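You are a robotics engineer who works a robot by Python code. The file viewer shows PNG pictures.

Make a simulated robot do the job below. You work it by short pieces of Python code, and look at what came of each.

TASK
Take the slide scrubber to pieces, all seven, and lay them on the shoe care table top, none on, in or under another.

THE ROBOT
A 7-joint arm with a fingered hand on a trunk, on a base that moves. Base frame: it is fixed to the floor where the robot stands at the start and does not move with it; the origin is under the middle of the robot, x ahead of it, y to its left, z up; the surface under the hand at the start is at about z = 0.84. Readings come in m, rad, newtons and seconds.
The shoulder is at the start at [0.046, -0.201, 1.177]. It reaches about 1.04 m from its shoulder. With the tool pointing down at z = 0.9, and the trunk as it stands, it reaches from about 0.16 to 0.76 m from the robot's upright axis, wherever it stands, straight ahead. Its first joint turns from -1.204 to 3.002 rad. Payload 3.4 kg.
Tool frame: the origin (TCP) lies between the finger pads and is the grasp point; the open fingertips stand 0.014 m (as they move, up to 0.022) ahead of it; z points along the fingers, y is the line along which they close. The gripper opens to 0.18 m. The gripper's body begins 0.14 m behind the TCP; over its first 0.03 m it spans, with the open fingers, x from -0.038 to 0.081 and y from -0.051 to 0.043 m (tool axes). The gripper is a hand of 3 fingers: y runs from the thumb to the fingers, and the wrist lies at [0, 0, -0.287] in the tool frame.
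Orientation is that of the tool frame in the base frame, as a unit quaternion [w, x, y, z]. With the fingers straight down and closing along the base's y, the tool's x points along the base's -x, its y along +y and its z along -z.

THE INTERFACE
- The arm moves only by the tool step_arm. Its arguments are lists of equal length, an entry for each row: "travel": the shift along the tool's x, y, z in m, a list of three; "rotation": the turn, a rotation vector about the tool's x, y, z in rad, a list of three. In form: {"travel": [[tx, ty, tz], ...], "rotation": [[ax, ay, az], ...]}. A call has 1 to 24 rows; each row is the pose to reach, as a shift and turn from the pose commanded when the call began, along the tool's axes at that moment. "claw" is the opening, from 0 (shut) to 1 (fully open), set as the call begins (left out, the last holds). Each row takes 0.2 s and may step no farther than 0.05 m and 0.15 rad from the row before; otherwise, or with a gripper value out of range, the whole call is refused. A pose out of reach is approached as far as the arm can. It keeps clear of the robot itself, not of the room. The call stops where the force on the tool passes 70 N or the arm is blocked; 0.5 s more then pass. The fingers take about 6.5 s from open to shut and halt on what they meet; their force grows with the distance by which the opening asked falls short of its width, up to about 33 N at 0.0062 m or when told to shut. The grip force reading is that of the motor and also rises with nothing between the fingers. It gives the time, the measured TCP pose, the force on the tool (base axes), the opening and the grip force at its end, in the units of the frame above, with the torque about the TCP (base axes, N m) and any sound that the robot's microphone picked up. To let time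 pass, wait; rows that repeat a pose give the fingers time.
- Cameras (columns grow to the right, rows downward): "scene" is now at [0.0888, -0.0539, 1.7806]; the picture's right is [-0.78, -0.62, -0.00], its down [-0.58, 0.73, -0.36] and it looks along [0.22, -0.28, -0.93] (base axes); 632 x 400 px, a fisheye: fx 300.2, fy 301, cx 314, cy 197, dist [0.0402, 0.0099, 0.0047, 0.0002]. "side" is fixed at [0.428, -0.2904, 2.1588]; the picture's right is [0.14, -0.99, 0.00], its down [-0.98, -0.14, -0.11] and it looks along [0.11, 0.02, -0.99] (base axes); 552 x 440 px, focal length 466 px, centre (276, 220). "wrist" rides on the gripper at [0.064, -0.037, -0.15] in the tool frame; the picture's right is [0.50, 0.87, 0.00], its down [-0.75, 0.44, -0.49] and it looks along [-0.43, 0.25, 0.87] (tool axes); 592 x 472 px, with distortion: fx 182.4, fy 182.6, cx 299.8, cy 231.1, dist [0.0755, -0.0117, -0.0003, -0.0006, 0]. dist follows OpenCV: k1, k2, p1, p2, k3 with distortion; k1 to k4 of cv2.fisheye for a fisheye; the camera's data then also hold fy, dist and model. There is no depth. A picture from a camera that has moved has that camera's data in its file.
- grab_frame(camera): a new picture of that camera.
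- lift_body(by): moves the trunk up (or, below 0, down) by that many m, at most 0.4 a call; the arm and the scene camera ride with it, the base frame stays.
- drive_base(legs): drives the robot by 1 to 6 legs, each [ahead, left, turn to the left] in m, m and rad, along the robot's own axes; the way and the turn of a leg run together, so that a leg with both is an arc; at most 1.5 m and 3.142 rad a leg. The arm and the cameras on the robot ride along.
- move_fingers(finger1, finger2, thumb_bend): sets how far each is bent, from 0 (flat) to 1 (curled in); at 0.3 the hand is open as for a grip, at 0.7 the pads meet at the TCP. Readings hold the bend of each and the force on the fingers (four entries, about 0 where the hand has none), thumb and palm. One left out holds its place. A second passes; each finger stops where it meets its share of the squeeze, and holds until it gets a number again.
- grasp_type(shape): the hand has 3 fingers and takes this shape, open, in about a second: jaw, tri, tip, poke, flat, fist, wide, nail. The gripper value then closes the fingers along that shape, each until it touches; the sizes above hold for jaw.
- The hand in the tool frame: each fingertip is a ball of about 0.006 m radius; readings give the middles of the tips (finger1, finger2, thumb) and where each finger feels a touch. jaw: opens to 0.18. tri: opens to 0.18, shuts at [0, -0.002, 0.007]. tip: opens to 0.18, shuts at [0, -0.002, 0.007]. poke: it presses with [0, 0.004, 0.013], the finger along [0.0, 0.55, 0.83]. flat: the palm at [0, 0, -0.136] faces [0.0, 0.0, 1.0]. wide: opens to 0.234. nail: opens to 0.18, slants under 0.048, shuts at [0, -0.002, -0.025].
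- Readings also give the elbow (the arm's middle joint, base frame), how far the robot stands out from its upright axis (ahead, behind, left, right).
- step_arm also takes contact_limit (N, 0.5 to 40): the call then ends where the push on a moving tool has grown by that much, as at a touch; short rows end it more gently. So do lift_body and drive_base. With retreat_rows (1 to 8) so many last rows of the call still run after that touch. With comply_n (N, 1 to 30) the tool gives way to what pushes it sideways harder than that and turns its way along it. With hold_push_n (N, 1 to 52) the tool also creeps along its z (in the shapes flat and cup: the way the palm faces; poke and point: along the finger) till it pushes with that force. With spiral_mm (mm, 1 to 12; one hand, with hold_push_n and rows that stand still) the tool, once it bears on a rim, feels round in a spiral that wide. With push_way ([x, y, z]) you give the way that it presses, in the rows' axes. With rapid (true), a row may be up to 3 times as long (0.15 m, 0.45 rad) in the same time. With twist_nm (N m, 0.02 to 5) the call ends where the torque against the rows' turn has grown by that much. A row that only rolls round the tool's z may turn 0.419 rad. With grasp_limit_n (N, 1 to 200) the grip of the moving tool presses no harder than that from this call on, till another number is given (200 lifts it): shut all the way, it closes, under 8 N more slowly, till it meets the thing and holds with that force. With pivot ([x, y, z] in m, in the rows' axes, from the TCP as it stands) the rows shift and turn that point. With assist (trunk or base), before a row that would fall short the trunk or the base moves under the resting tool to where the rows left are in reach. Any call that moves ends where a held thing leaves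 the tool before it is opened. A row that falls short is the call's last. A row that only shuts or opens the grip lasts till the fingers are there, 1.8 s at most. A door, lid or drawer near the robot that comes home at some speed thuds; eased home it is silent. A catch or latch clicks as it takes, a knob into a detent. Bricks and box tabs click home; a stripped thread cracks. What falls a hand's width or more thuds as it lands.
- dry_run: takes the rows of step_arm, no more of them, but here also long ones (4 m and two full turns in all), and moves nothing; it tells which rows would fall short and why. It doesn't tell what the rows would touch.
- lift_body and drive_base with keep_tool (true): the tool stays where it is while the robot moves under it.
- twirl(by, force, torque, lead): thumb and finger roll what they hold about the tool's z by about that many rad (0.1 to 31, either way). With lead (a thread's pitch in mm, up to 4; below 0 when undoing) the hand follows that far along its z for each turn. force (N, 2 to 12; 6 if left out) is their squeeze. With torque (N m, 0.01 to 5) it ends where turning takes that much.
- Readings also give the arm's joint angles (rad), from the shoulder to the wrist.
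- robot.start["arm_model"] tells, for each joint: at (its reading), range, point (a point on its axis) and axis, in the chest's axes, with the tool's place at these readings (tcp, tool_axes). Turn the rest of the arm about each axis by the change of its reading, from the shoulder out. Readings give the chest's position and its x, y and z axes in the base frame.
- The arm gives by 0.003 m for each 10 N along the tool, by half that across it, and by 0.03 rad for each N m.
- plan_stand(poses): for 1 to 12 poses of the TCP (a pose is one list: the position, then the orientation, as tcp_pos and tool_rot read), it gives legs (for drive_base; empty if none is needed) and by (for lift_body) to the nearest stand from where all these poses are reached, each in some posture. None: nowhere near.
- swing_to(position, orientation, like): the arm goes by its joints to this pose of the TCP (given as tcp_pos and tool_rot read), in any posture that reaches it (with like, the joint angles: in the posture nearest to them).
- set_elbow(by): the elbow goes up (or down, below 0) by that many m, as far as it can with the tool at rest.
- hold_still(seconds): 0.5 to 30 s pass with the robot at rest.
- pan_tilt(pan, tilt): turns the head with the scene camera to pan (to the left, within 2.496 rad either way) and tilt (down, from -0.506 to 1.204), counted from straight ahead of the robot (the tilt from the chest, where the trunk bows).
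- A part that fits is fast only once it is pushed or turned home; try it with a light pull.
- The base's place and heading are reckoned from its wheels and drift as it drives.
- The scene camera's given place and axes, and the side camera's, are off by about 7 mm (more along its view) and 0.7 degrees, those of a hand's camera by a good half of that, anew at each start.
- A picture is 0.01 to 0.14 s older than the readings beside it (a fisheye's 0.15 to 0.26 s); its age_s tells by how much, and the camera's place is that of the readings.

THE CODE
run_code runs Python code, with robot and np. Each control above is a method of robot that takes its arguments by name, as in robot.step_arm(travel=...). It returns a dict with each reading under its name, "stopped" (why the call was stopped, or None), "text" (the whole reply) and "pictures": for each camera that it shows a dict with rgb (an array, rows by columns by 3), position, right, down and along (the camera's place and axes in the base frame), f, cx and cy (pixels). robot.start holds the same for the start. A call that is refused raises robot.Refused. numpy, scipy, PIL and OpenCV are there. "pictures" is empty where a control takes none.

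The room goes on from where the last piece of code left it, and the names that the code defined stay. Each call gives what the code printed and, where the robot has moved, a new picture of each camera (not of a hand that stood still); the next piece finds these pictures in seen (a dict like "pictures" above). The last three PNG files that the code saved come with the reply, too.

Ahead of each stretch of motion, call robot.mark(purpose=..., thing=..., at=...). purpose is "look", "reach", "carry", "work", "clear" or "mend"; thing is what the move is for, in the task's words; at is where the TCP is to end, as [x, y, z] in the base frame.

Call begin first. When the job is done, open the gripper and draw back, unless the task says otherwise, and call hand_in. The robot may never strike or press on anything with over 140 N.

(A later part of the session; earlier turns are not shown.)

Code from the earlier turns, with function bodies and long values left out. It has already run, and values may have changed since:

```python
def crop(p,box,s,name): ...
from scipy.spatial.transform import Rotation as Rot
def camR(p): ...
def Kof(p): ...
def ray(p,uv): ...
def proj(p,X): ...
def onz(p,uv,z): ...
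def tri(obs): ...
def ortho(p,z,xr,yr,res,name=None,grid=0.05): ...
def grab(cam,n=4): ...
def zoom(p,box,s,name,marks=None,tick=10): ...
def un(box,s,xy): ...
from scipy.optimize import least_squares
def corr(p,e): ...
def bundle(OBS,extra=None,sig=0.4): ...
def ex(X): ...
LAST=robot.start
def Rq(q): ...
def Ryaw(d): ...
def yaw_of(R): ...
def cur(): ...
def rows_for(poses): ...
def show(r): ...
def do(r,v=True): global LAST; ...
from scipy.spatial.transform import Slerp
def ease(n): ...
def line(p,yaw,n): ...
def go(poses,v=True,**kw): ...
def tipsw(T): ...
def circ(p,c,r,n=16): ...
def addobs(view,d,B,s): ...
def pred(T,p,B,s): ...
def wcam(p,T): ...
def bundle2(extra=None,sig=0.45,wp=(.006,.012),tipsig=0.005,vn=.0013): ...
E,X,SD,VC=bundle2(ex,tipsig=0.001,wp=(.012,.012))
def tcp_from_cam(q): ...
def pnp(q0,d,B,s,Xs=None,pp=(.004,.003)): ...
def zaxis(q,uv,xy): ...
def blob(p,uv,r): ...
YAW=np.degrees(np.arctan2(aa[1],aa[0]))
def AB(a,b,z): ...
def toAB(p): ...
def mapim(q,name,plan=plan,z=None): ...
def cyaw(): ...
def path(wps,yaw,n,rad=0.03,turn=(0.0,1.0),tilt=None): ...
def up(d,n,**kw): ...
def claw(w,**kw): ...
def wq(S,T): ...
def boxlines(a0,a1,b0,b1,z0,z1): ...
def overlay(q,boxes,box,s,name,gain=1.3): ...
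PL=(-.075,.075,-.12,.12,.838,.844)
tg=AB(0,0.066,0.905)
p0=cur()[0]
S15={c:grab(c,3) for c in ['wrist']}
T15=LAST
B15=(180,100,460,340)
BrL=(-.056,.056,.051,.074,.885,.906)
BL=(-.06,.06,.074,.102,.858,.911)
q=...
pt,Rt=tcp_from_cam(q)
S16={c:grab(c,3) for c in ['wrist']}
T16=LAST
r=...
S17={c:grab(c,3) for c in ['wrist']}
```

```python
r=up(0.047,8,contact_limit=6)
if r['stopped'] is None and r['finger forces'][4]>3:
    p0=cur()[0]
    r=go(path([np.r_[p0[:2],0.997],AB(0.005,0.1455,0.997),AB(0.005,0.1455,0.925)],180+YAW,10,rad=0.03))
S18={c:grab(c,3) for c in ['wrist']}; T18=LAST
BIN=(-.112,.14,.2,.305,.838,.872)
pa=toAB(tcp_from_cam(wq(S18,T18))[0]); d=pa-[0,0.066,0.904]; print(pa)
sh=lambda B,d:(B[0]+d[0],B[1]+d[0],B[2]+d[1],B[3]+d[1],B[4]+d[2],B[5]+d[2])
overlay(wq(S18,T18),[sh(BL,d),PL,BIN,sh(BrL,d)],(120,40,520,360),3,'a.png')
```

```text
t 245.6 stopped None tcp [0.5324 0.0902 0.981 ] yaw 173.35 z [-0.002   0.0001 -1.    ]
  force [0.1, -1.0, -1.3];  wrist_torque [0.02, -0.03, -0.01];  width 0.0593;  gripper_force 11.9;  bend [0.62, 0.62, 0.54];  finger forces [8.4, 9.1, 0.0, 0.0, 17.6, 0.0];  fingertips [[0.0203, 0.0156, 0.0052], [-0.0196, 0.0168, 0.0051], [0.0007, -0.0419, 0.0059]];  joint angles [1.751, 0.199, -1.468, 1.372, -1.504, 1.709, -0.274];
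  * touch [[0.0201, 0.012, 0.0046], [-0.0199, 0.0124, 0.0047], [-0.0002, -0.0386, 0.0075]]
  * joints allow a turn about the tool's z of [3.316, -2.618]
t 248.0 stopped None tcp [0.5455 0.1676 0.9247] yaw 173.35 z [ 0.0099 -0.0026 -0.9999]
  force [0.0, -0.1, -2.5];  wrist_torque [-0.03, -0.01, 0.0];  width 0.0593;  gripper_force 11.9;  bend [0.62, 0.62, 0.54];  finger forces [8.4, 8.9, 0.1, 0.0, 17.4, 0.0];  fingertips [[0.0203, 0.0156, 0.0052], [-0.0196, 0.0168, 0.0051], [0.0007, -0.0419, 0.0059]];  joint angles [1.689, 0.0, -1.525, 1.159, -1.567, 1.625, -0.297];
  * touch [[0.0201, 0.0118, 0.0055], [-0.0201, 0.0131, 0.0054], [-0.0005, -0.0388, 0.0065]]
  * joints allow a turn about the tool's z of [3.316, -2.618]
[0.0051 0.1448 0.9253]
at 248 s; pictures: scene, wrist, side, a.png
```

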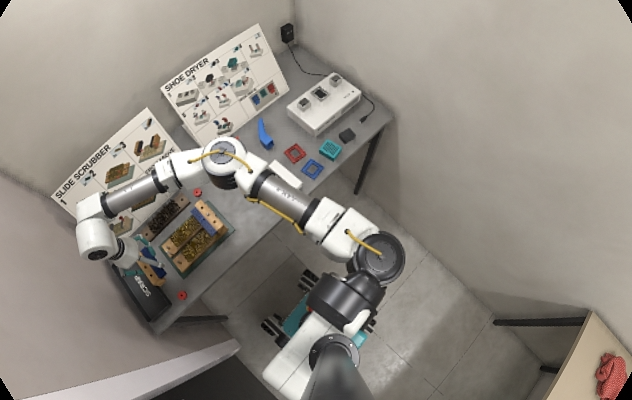

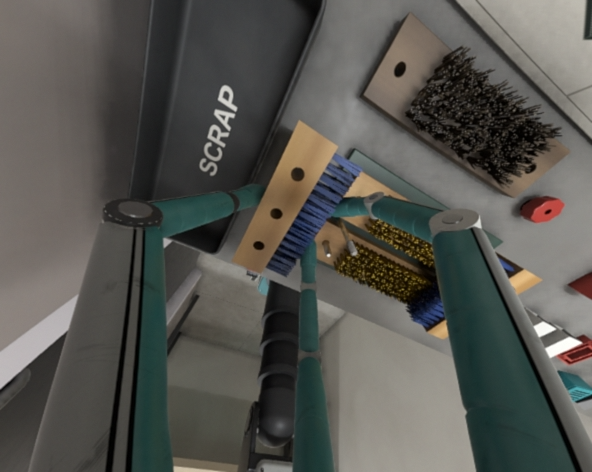

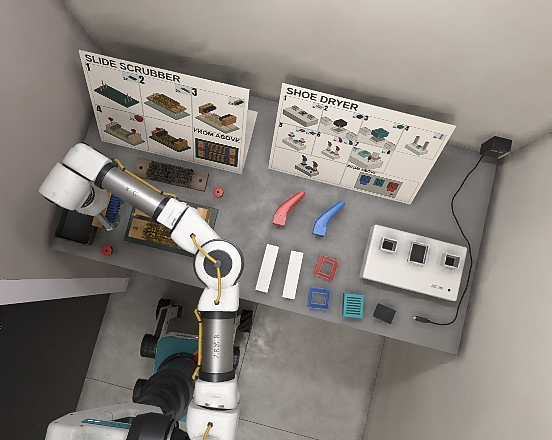

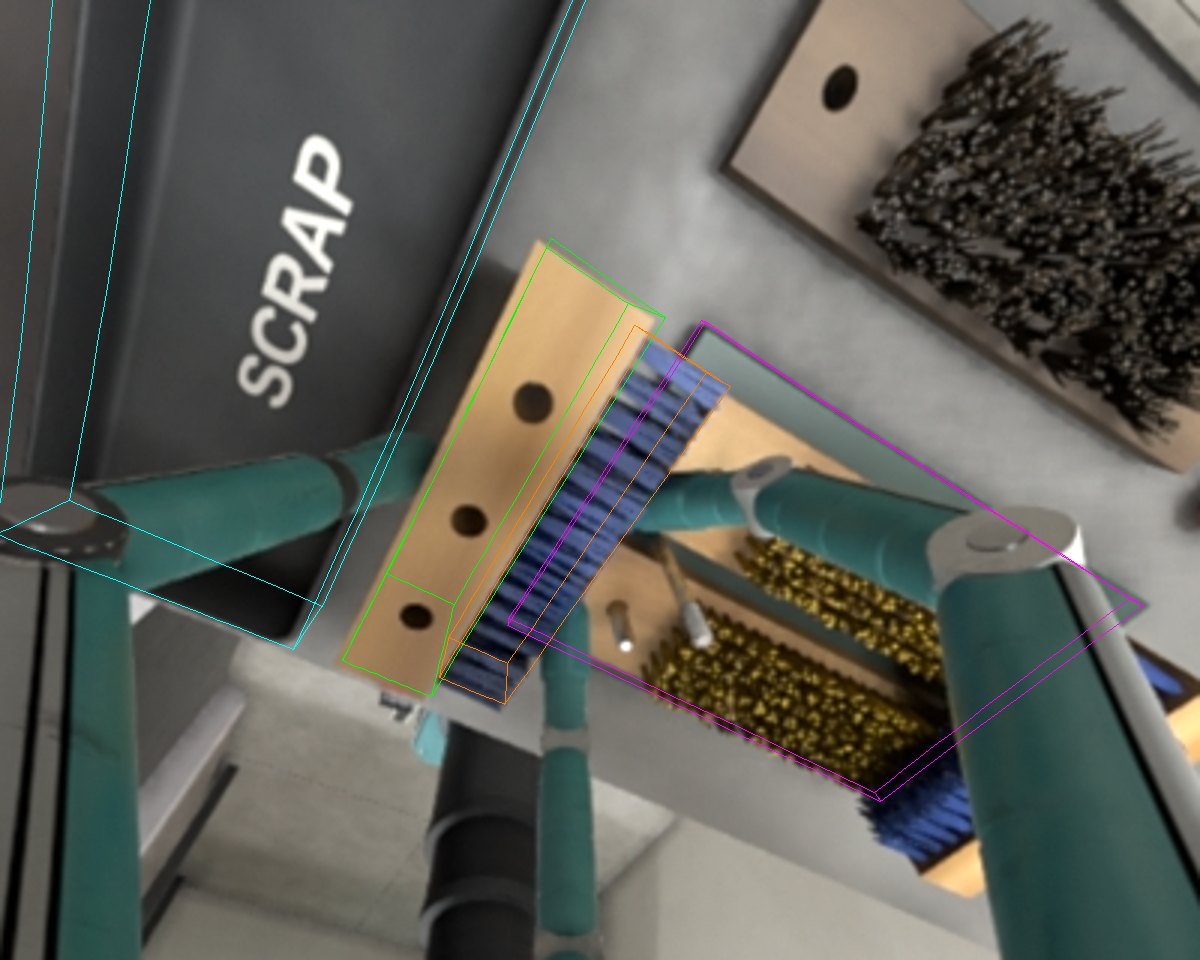

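```python
def descend(p,yaw,n,**kw):
    # quick first, slow near the end
    p0,R0=cur(); sl=Slerp([0,1],Rot.concatenate([R0,Ryaw(yaw)])); t=np.arange(1,n+1)/n; e=0.55*t+0.45*(2*t-t*t); p=np.array(p)
    return go([(np.r_[(p0+(p-p0)*min(1,2*s))[:2],p0[2]+(p[2]-p0[2])*s],sl(min(1,2*s))) for s in e],**kw)
r=descend(AB(0.005,0.1475,0.878),180+YAW,12,contact_limit=3.5)
S19={c:grab(c,3) for c in ['wrist']}; T19=LAST
pa=toAB(tcp_from_cam(wq(S19,T19))[0]); d=pa-[0,0.064,0.904]; print(pa)
overlay(wq(S19,T19),[sh(BL,d),PL,BIN,sh(BrL,d)],(120,40,520,360),3,'a.png')
```

```text
t 250.7 stopped None tcp [0.5467 0.1709 0.8791] yaw 173.81 z [-0.0081 -0.0016 -1.    ]
  force [0.7, -0.9, 1.1];  wrist_torque [0.06, -0.05, 0.0];  width 0.0592;  gripper_force 12.0;  bend [0.62, 0.62, 0.54];  finger forces [8.9, 8.9, 0.1, 0.1, 17.2, 0.0];  fingertips [[0.0203, 0.0156, 0.0052], [-0.0196, 0.0168, 0.0051], [0.0007, -0.0419, 0.0059]];  joint angles [1.627, -0.01, -1.56, 1.134, -1.595, 1.573, -0.319];
  * touch [[0.0204, 0.0117, 0.0049], [-0.0216, 0.0124, 0.0048], [-0.0004, -0.0391, 0.0076]]
  * joints allow a turn about the tool's z of [3.316, -2.618]
[0.0053 0.1477 0.879 ]
at 251 s; pictures: scene, wrist, side, a.png
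```

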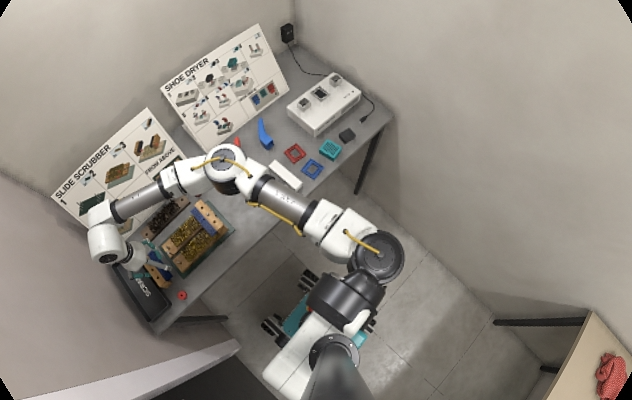

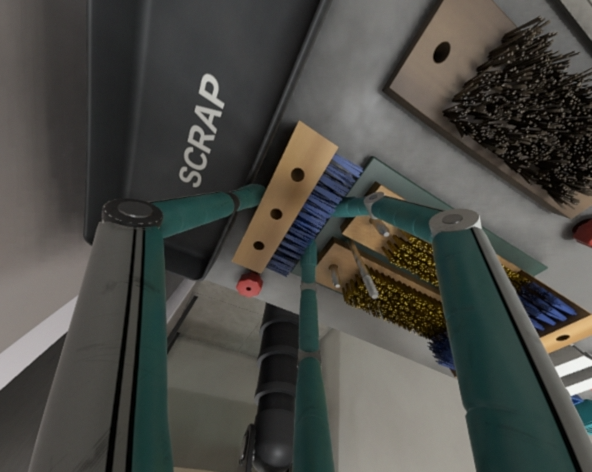

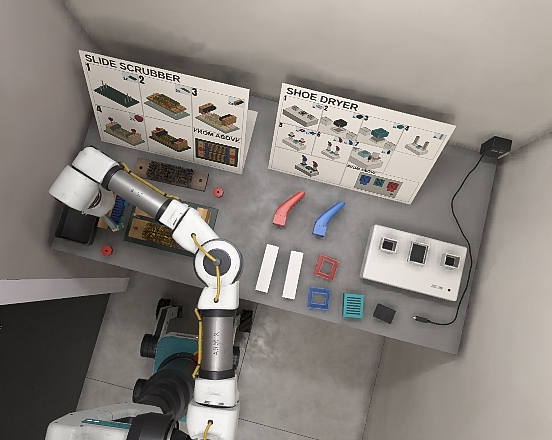

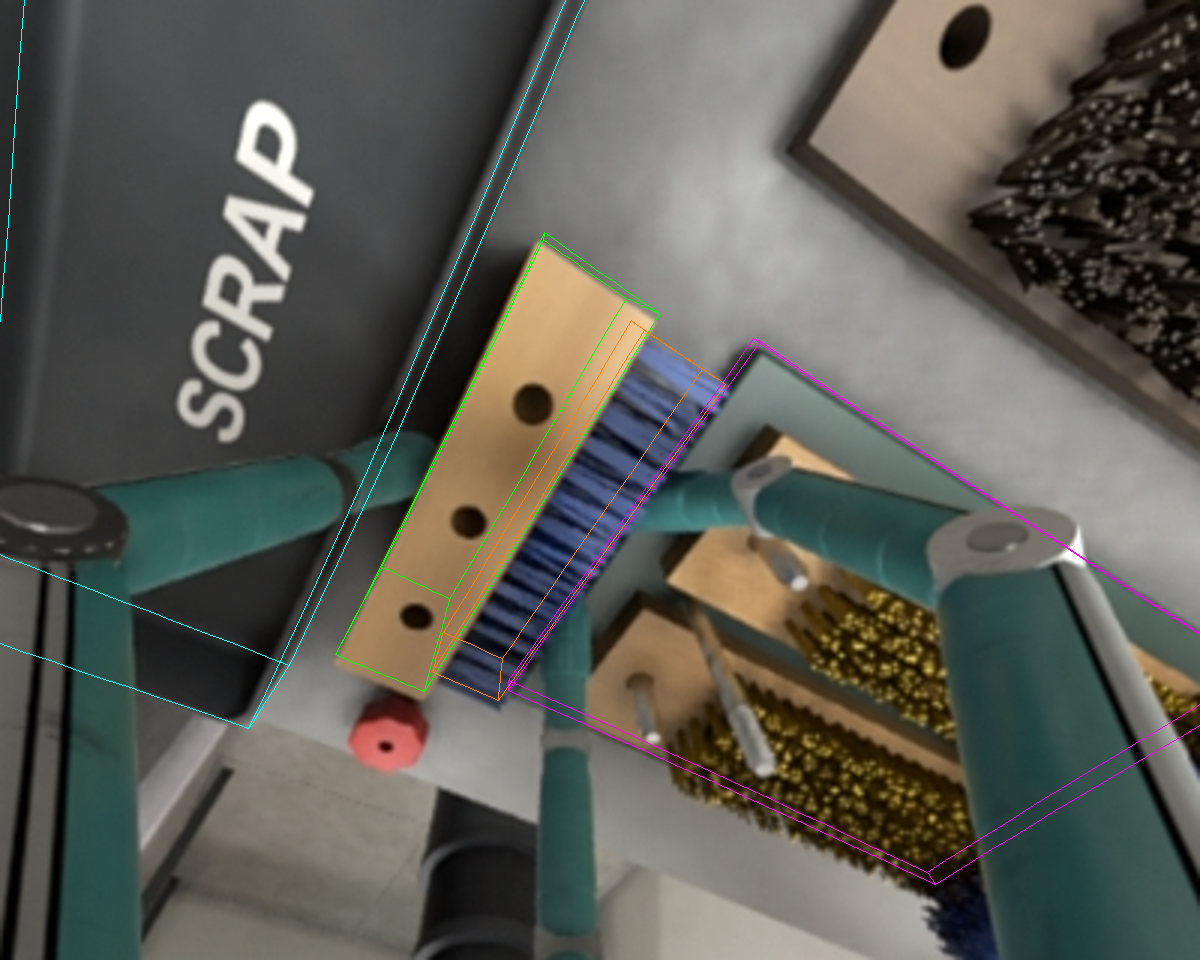

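```python
robot.mark(purpose='clear',thing='left side brush of the slide scrubber',at=[0.547,0.171,0.93])
r=claw(0.081)
tg=AB(0,-0.0655,0.904)
if max(r['finger forces'])<1:
    robot.mark(purpose='reach',thing='right side brush of the slide scrubber',at=tg.round(4).tolist())
    p0=cur()[0]
    ps=path([np.r_[p0[:2],0.985],AB(0,-0.0655,0.985),AB(0,-0.0655,0.955)],5,24,rad=0.04,turn=(0.175,1))
    print([round(float(p[2]),3) for p,_ in ps])
    r=go(ps,claw=0.096/0.18)
S20={c:grab(c,3) for c in ['wrist']}; T20=LAST
zoom(S20['wrist'],B15,4,'a.png',marks=proj(wq(S20,T20),[X[k] for k in X]),tick=20)
```

```text
t 252.3 stopped None tcp [0.5471 0.1716 0.8777] yaw 173.81 z [-0.0101 -0.0015 -0.9999]
  force [-0.5, 0.3, -0.2];  wrist_torque [0.02, 0.01, 0.0];  width 0.086;  gripper_force 0.0;  bend [0.52, 0.52, 0.5];  finger forces [0.1, 0.1, 0.0, 0.0, 0.0, 0.0];  fingertips [[0.0406, 0.0236, 0.0071], [-0.0405, 0.0248, 0.0074], [0.0003, -0.0513, 0.0074]];  joint angles [1.625, -0.01, -1.56, 1.133, -1.597, 1.573, -0.319];
  * mean force [-0.21, -0.71, 0.97]
  * joints allow a turn about the tool's z of [3.316, -2.618]
[0.885, 0.894, 0.905, 0.917, 0.93, 0.944, 0.958, 0.972, 0.982, 0.985, 0.985, 0.985, 0.985, 0.985, 0.985, 0.985, 0.985, 0.985, 0.985, 0.983, 0.979, 0.971, 0.963, 0.955]
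t 257.7 stopped None tcp [ 0.5179 -0.0401  0.9543] yaw 5.16 z [ 0.0059  0.0023 -1.    ]
  force [0.6, -0.4, -0.2];  wrist_torque [0.03, 0.01, 0.0];  width 0.0954;  gripper_force 0.1;  bend [0.49, 0.49, 0.49];  finger forces [0.0, 0.1, 0.0, 0.0, 0.1, 0.0];  fingertips [[0.0473, 0.0272, 0.0071], [-0.0461, 0.0272, 0.0071], [-0.0003, -0.054, 0.0065]];  joint angles [1.74, 0.539, -1.52, 1.656, -1.497, 1.655, 2.602];
  * joints allow a turn about the tool's z of [0.349, -5.585]
at 258 s; pictures: scene, wrist, side, a.png
```

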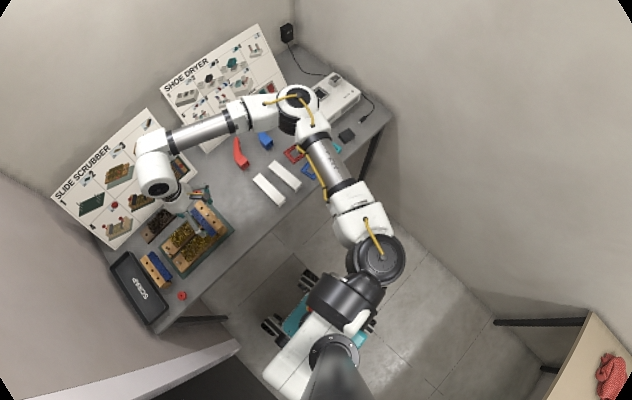

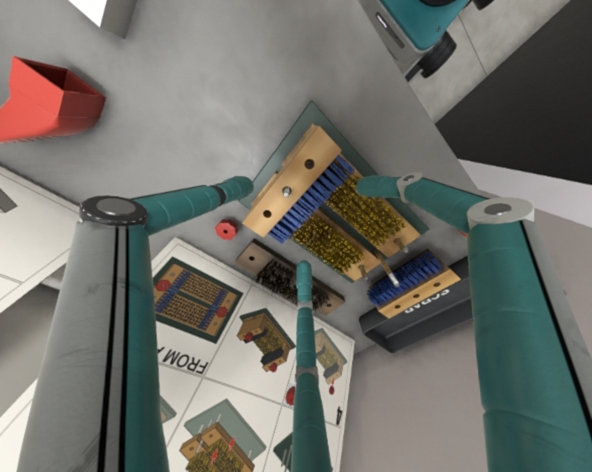

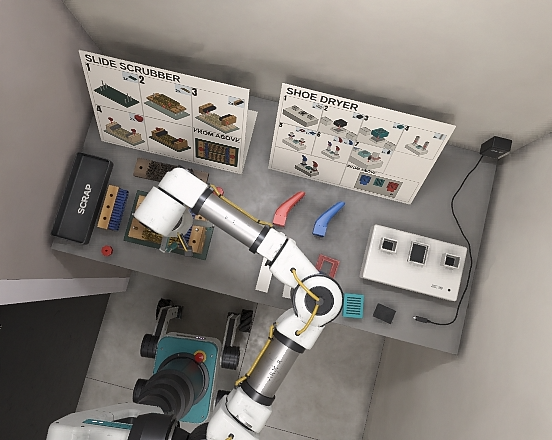

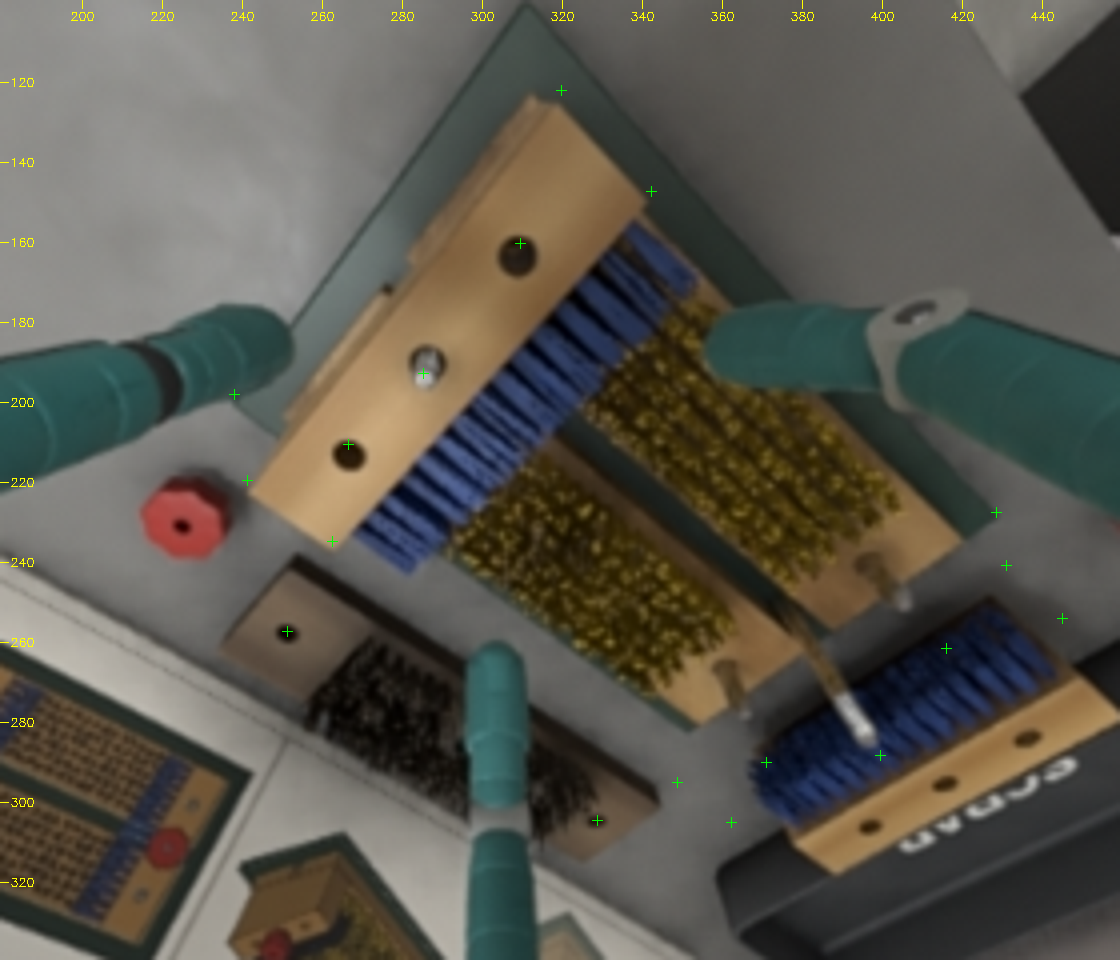

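```python
q0=wq(S20,T20)
def fitpose(q,d,B,s,Xs=None,c=None):
    # planar shift and turn of a part, from pixels of its known points
    Xs=Xs or X; ks=list(d); PP=np.array([Xs[k] for k in ks]); U=np.array([un(B,s,d[k]) for k in ks]); c=PP.mean(0) if c is None else np.array(c)
    f=lambda e:(proj(q,Rot.from_euler('z',e[2]).apply(PP-c)+c+[e[0],e[1],0])-U).ravel()
    o=least_squares(f,np.zeros(3),x_scale=0.01); print('shift',o.x[:2],'deg',np.degrees(o.x[2]),'rms',np.sqrt(np.mean(o.fun**2)))
    return c+[o.x[0],o.x[1],0],np.degrees(o.x[2])
g,dy=fitpose(q0,dict(Rf=(349,454),Rn=(517,256),Rfo=(248,491),Rfi=(333,551),Rno=(556,103),Rni=(648,202)),B15,4,c=AB(0,-0.0645,0.904))
pt,Rt=tcp_from_cam(q0); print(g,pt,cur()[0])
r=go(path([np.r_[g[:2],0.935]+cur()[0]-pt,g+cur()[0]-pt],YAW+dy,8,turn=(0,0.5)),claw=0.09/0.18,contact_limit=4)
if r['stopped'] is None: r=claw(0.057,grasp_limit_n=12)
S21={c:grab(c,3) for c in ['wrist']}; T21=LAST
zoom(S21['wrist'],B15,4,'a.png',tick=20)
mapim(corr(grab('side',3),E['side']),'b.png')
```

```text
shift [0.0022 0.0011] deg 0.5103760681465319 rms 0.18078743791987387
[ 0.5204 -0.0383  0.904 ] [ 0.5188 -0.0407  0.9548] [ 0.5179 -0.0401  0.9543]
t 260.3 stopped None tcp [ 0.5209 -0.0394  0.9041] yaw -5.73 z [-0.0058  0.0043 -1.    ]
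  force [0.3, -0.6, -0.6];  wrist_torque [0.0, -0.02, 0.03];  width 0.0896;  gripper_force 0.0;  bend [0.5, 0.5, 0.5];  finger forces [0.1, 0.0, 0.1, 0.1, 0.0, 0.1];  fingertips [[0.0449, 0.0259, 0.0068], [-0.0442, 0.0255, 0.0068], [0.0005, -0.0506, 0.0064]];  joint angles [1.682, 0.536, -1.576, 1.651, -1.545, 1.58, 2.787];
  * joints allow a turn about the tool's z of [0.175, -5.76]
t 261.7 stopped None tcp [ 0.5209 -0.0393  0.9037] yaw -5.73 z [-0.0058  0.0043 -1.    ]
  force [0.0, 0.4, 0.2];  wrist_torque [-0.01, -0.01, 0.04];  width 0.0596;  gripper_force 12.3;  bend [0.6, 0.61, 0.54];  finger forces [8.4, 8.1, 0.0, 0.0, 16.5, 0.0];  fingertips [[0.0232, 0.018, 0.005], [-0.0216, 0.0181, 0.0058], [0.0004, -0.0403, 0.0069]];  joint angles [1.681, 0.538, -1.576, 1.653, -1.546, 1.578, 2.787];
  * mean force [0.14, 0.12, -0.07]
  * touch [[0.0234, 0.0141, 0.0054], [-0.0224, 0.0141, 0.0059], [0.0003, -0.0375, 0.0067]]
  * joints allow a turn about the tool's z of [0.175, -5.76]
at 262 s; pictures: scene, wrist, side, a.png, b.png
```

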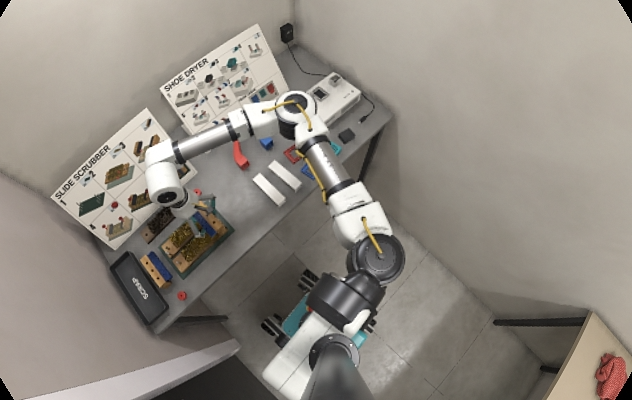

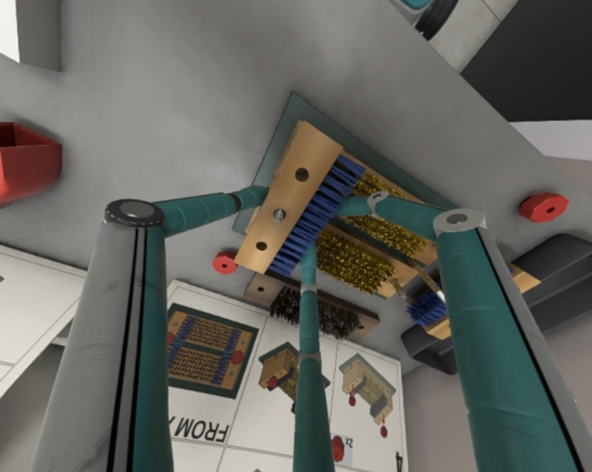

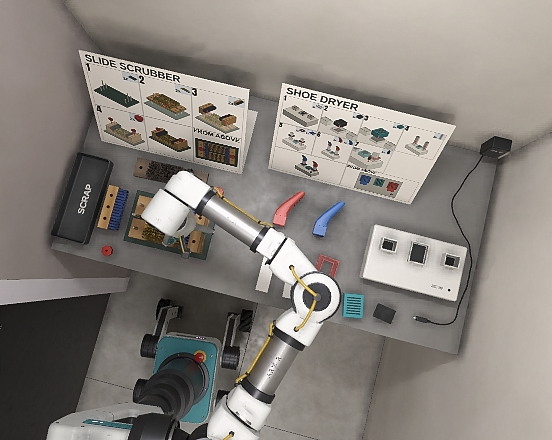

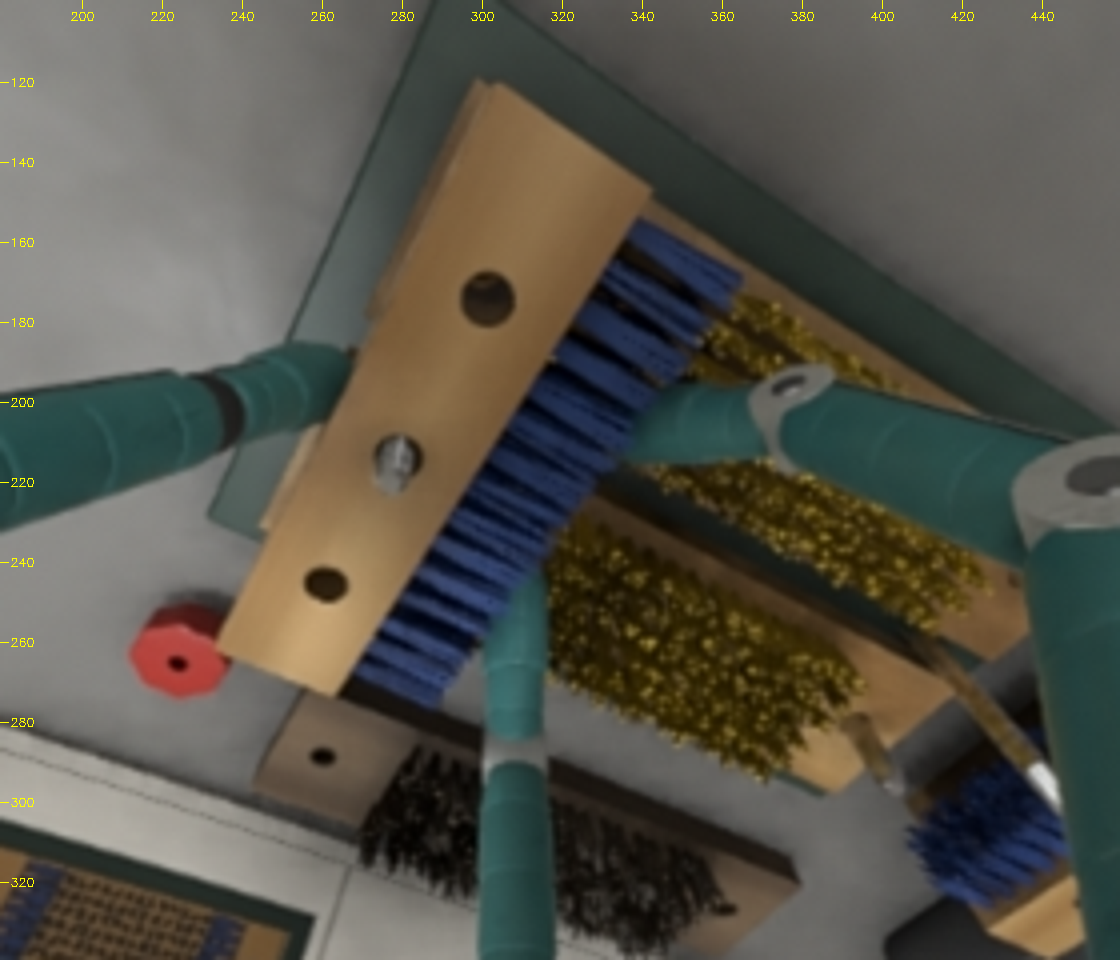

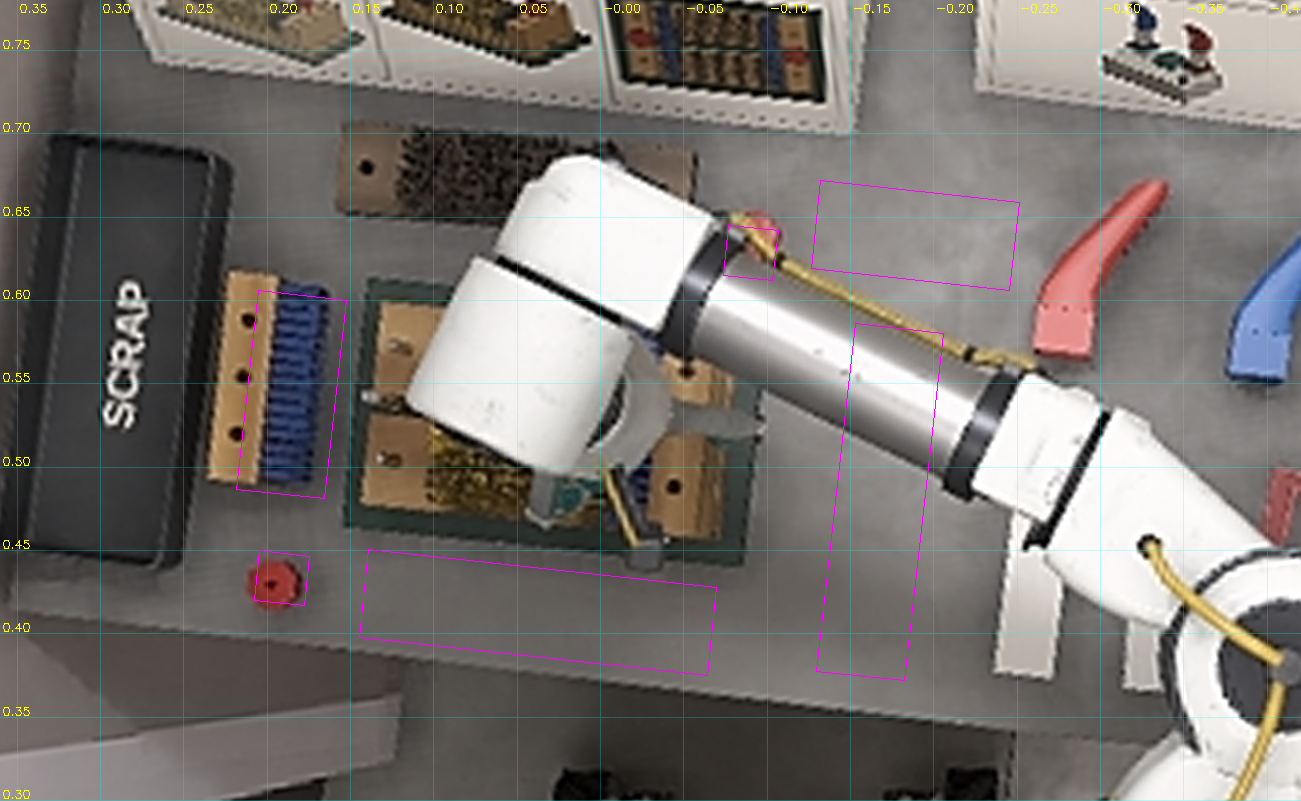

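```python
tg=AB(0.127,-0.204,0.879)
robot.mark(purpose='carry',thing='right side brush of the slide scrubber',at=tg.round(4).tolist())
r=go(path([cur()[0]+[0,0,0.076]],cyaw(),13),contact_limit=7)
if r['stopped'] is None and r['finger forces'][4]>3:
    p0=cur()[0]
    r=go(path([np.r_[p0[:2],0.999],AB(0.127,-0.204,0.999),AB(0.127,-0.204,0.915)],90+YAW,17,rad=0.04,turn=(0.06,0.85)))
S22={c:grab(c,3) for c in ['wrist','side','scene']}; T22=LAST
overlay(wq(S22,T22),[(0.114,0.165,-0.264,-0.144,0.837,0.8371),PL],(100,40,520,400),3,'a.png')
zoom(S22['side'],(110,175,230,270),10,'b.png')
```

```text
t 265.5 stopped None tcp [ 0.5202 -0.0379  0.9794] yaw -5.84 z [ 0.  0. -1.]
  force [0.4, 0.5, -2.0];  wrist_torque [0.01, -0.02, 0.01];  width 0.0583;  gripper_force 6.3;  bend [0.61, 0.61, 0.55];  finger forces [4.7, 4.8, 0.1, 0.1, 9.4, 0.1];  fingertips [[0.0215, 0.019, 0.0061], [-0.0207, 0.0188, 0.0065], [0.0004, -0.0403, 0.0069]];  joint angles [1.78, 0.525, -1.513, 1.632, -1.459, 1.686, 2.787];
  * touch [[0.0212, 0.014, 0.0056], [-0.0206, 0.0141, 0.0061], [-0.0007, -0.0373, 0.0064]]
  * joints allow a turn about the tool's z of [0.175, -5.76]
t 269.5 stopped None tcp [ 0.6285 -0.1921  0.9164] yaw 83.52 z [ 0.004  -0.0045 -1.    ]
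  force [0.0, -0.1, -0.7];  wrist_torque [-0.02, 0.02, 0.0];  width 0.0577;  gripper_force 5.1;  bend [0.6, 0.6, 0.55];  finger forces [3.8, 3.8, 0.1, 0.0, 7.5, 0.0];  fingertips [[0.0221, 0.0196, 0.0059], [-0.0222, 0.0186, 0.0065], [-0.0006, -0.0397, 0.0083]];  joint angles [1.67, 0.707, -1.525, 1.347, -1.583, 1.625, 0.754];
  * touch [[0.0218, 0.0153, 0.0056], [-0.0219, 0.015, 0.0054], [0.001, -0.0359, 0.008]]
  * joints allow a turn about the tool's z of [2.269, -3.665]
at 270 s; pictures: scene, wrist, side, a.png, b.png
```

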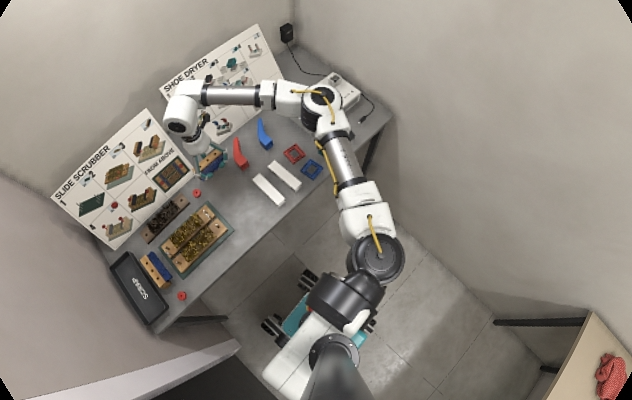

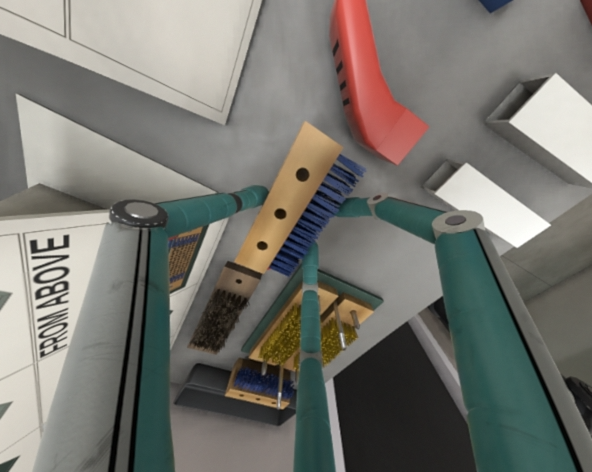

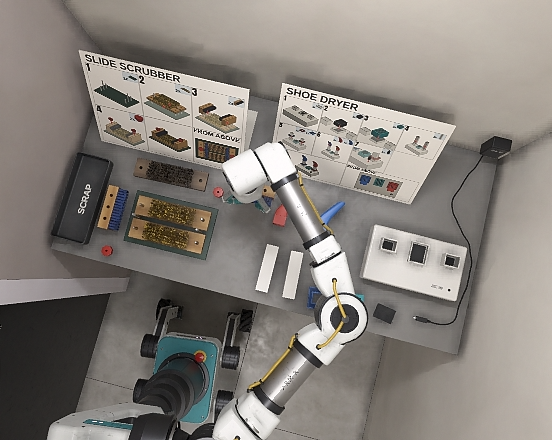

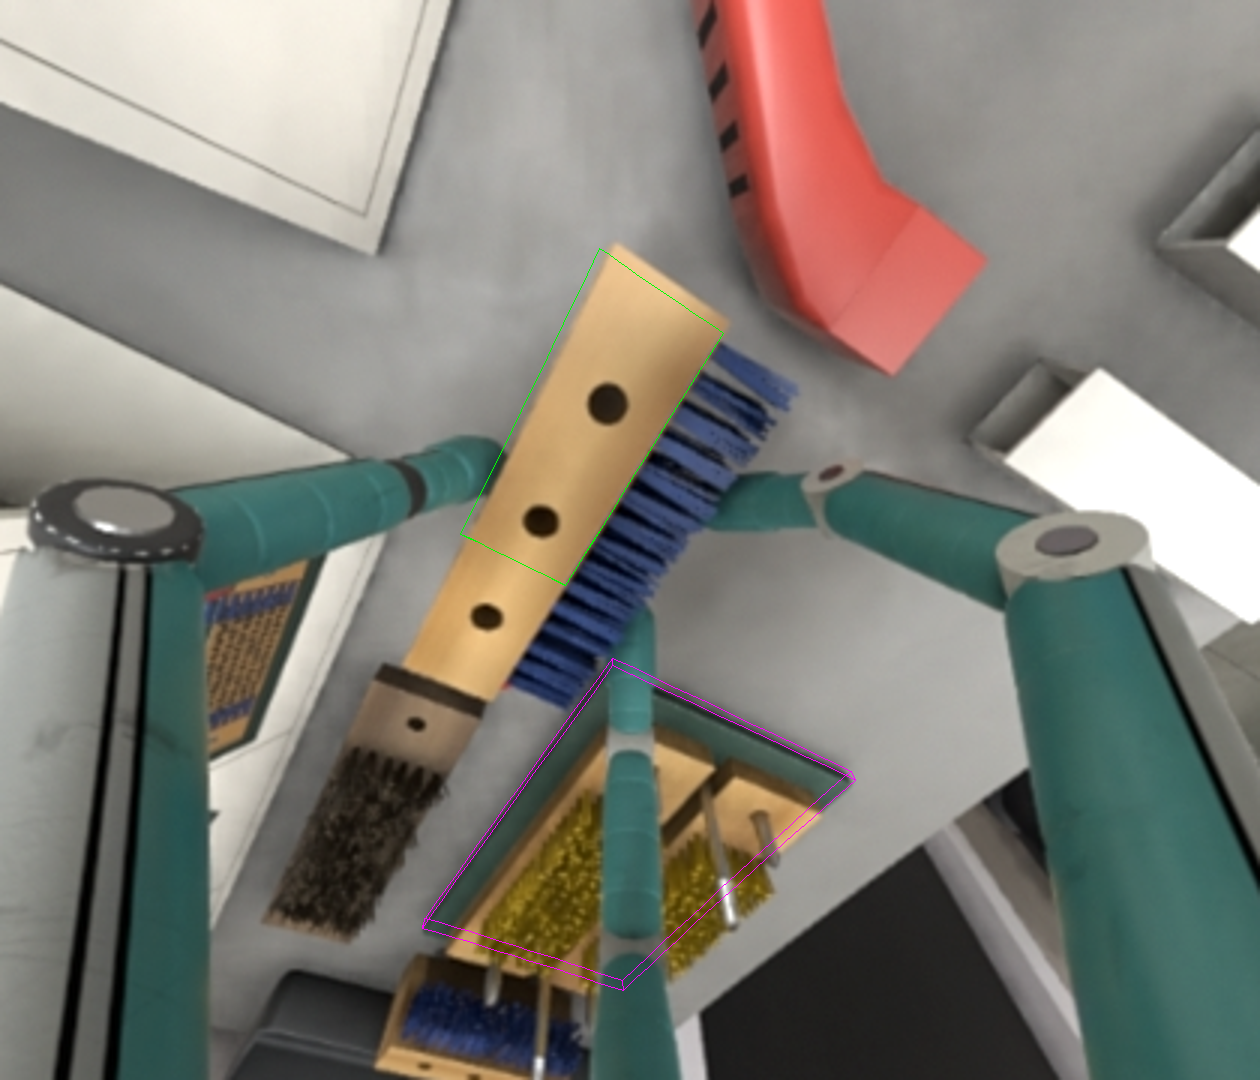

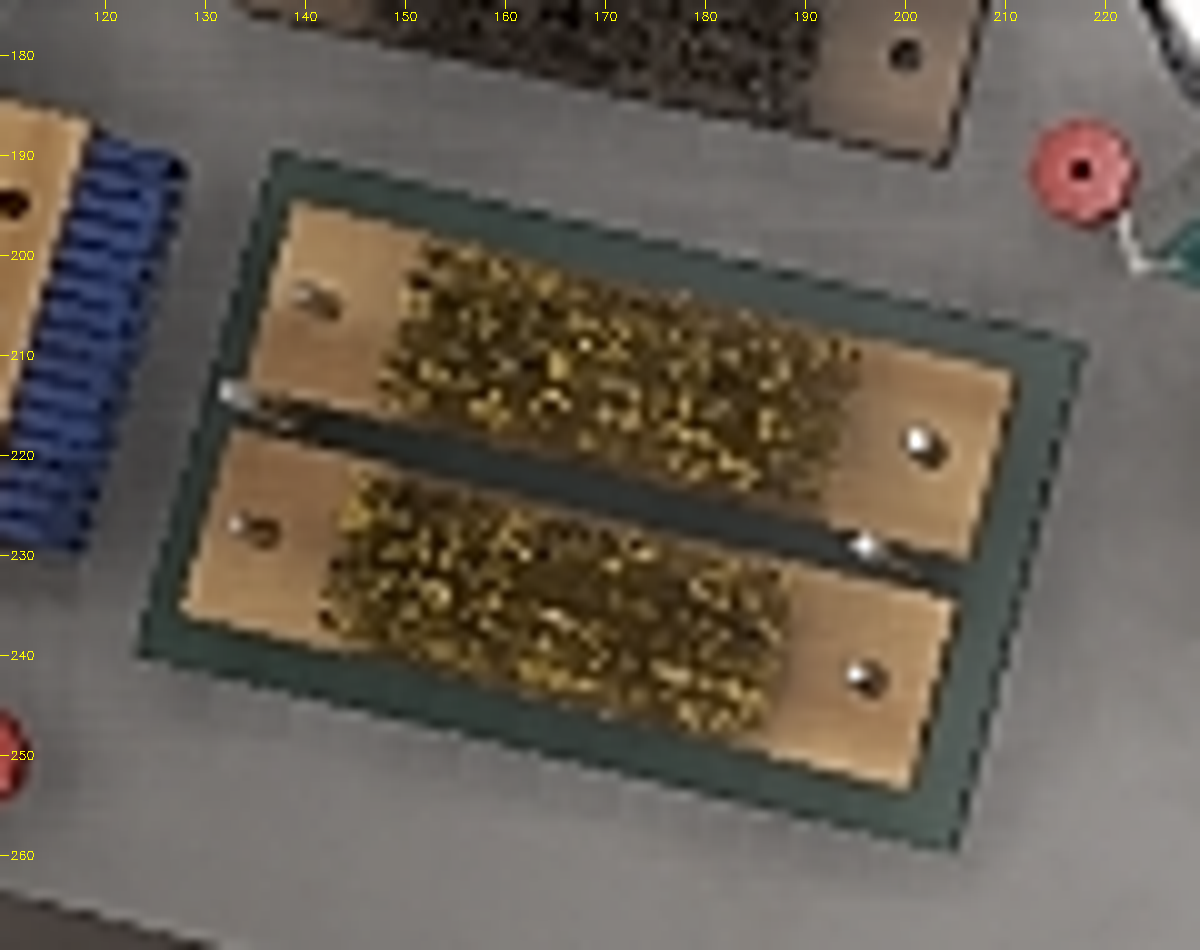

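```python
r=descend(AB(0.127,-0.204,0.877),90+YAW,11,contact_limit=3.5)
S23={c:grab(c,3) for c in ['wrist','side','scene']}; T23=LAST
B23=(220,270,420,460)
zoom(S23['wrist'],B23,6,'a.png')
zoom(S23['scene'],(145,190,245,290),10,'b.png')
B19=(290,140,592,380)
zoom(S19['wrist'],B19,4,'c.png',tick=20)
```

```text
t 272.7 stopped stopped in row 11: the force on the tool changed by as much as was asked; the commanded pose now lies on the row's line, as far along as the tool got tcp [ 0.6307 -0.1922  0.8787] yaw 83.51 z [ 0.0027 -0.003  -1.    ]
  force [0.5, 0.4, 0.1];  wrist_torque [0.0, 0.0, 0.01];  width 0.0586;  gripper_force 9.2;  bend [0.61, 0.61, 0.55];  finger forces [6.0, 5.7, 0.1, 0.0, 11.6, 0.0];  fingertips [[0.0214, 0.0191, 0.0049], [-0.021, 0.0188, 0.0047], [0.0008, -0.0396, 0.0071]];  joint angles [1.616, 0.703, -1.538, 1.337, -1.611, 1.573, 0.747];
  * touch [[0.0211, 0.0153, 0.0052], [-0.0214, 0.0145, 0.0049], [-0.0007, -0.036, 0.0066]]
  * joints allow a turn about the tool's z of [2.269, -3.665]
  * stopped in row 11 the force on the tool changed by as much as was asked; the commanded pose now lies on the row's line, as far along as the tool got
at 273 s; pictures: scene, wrist, side, a.png, b.png, c.png
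```

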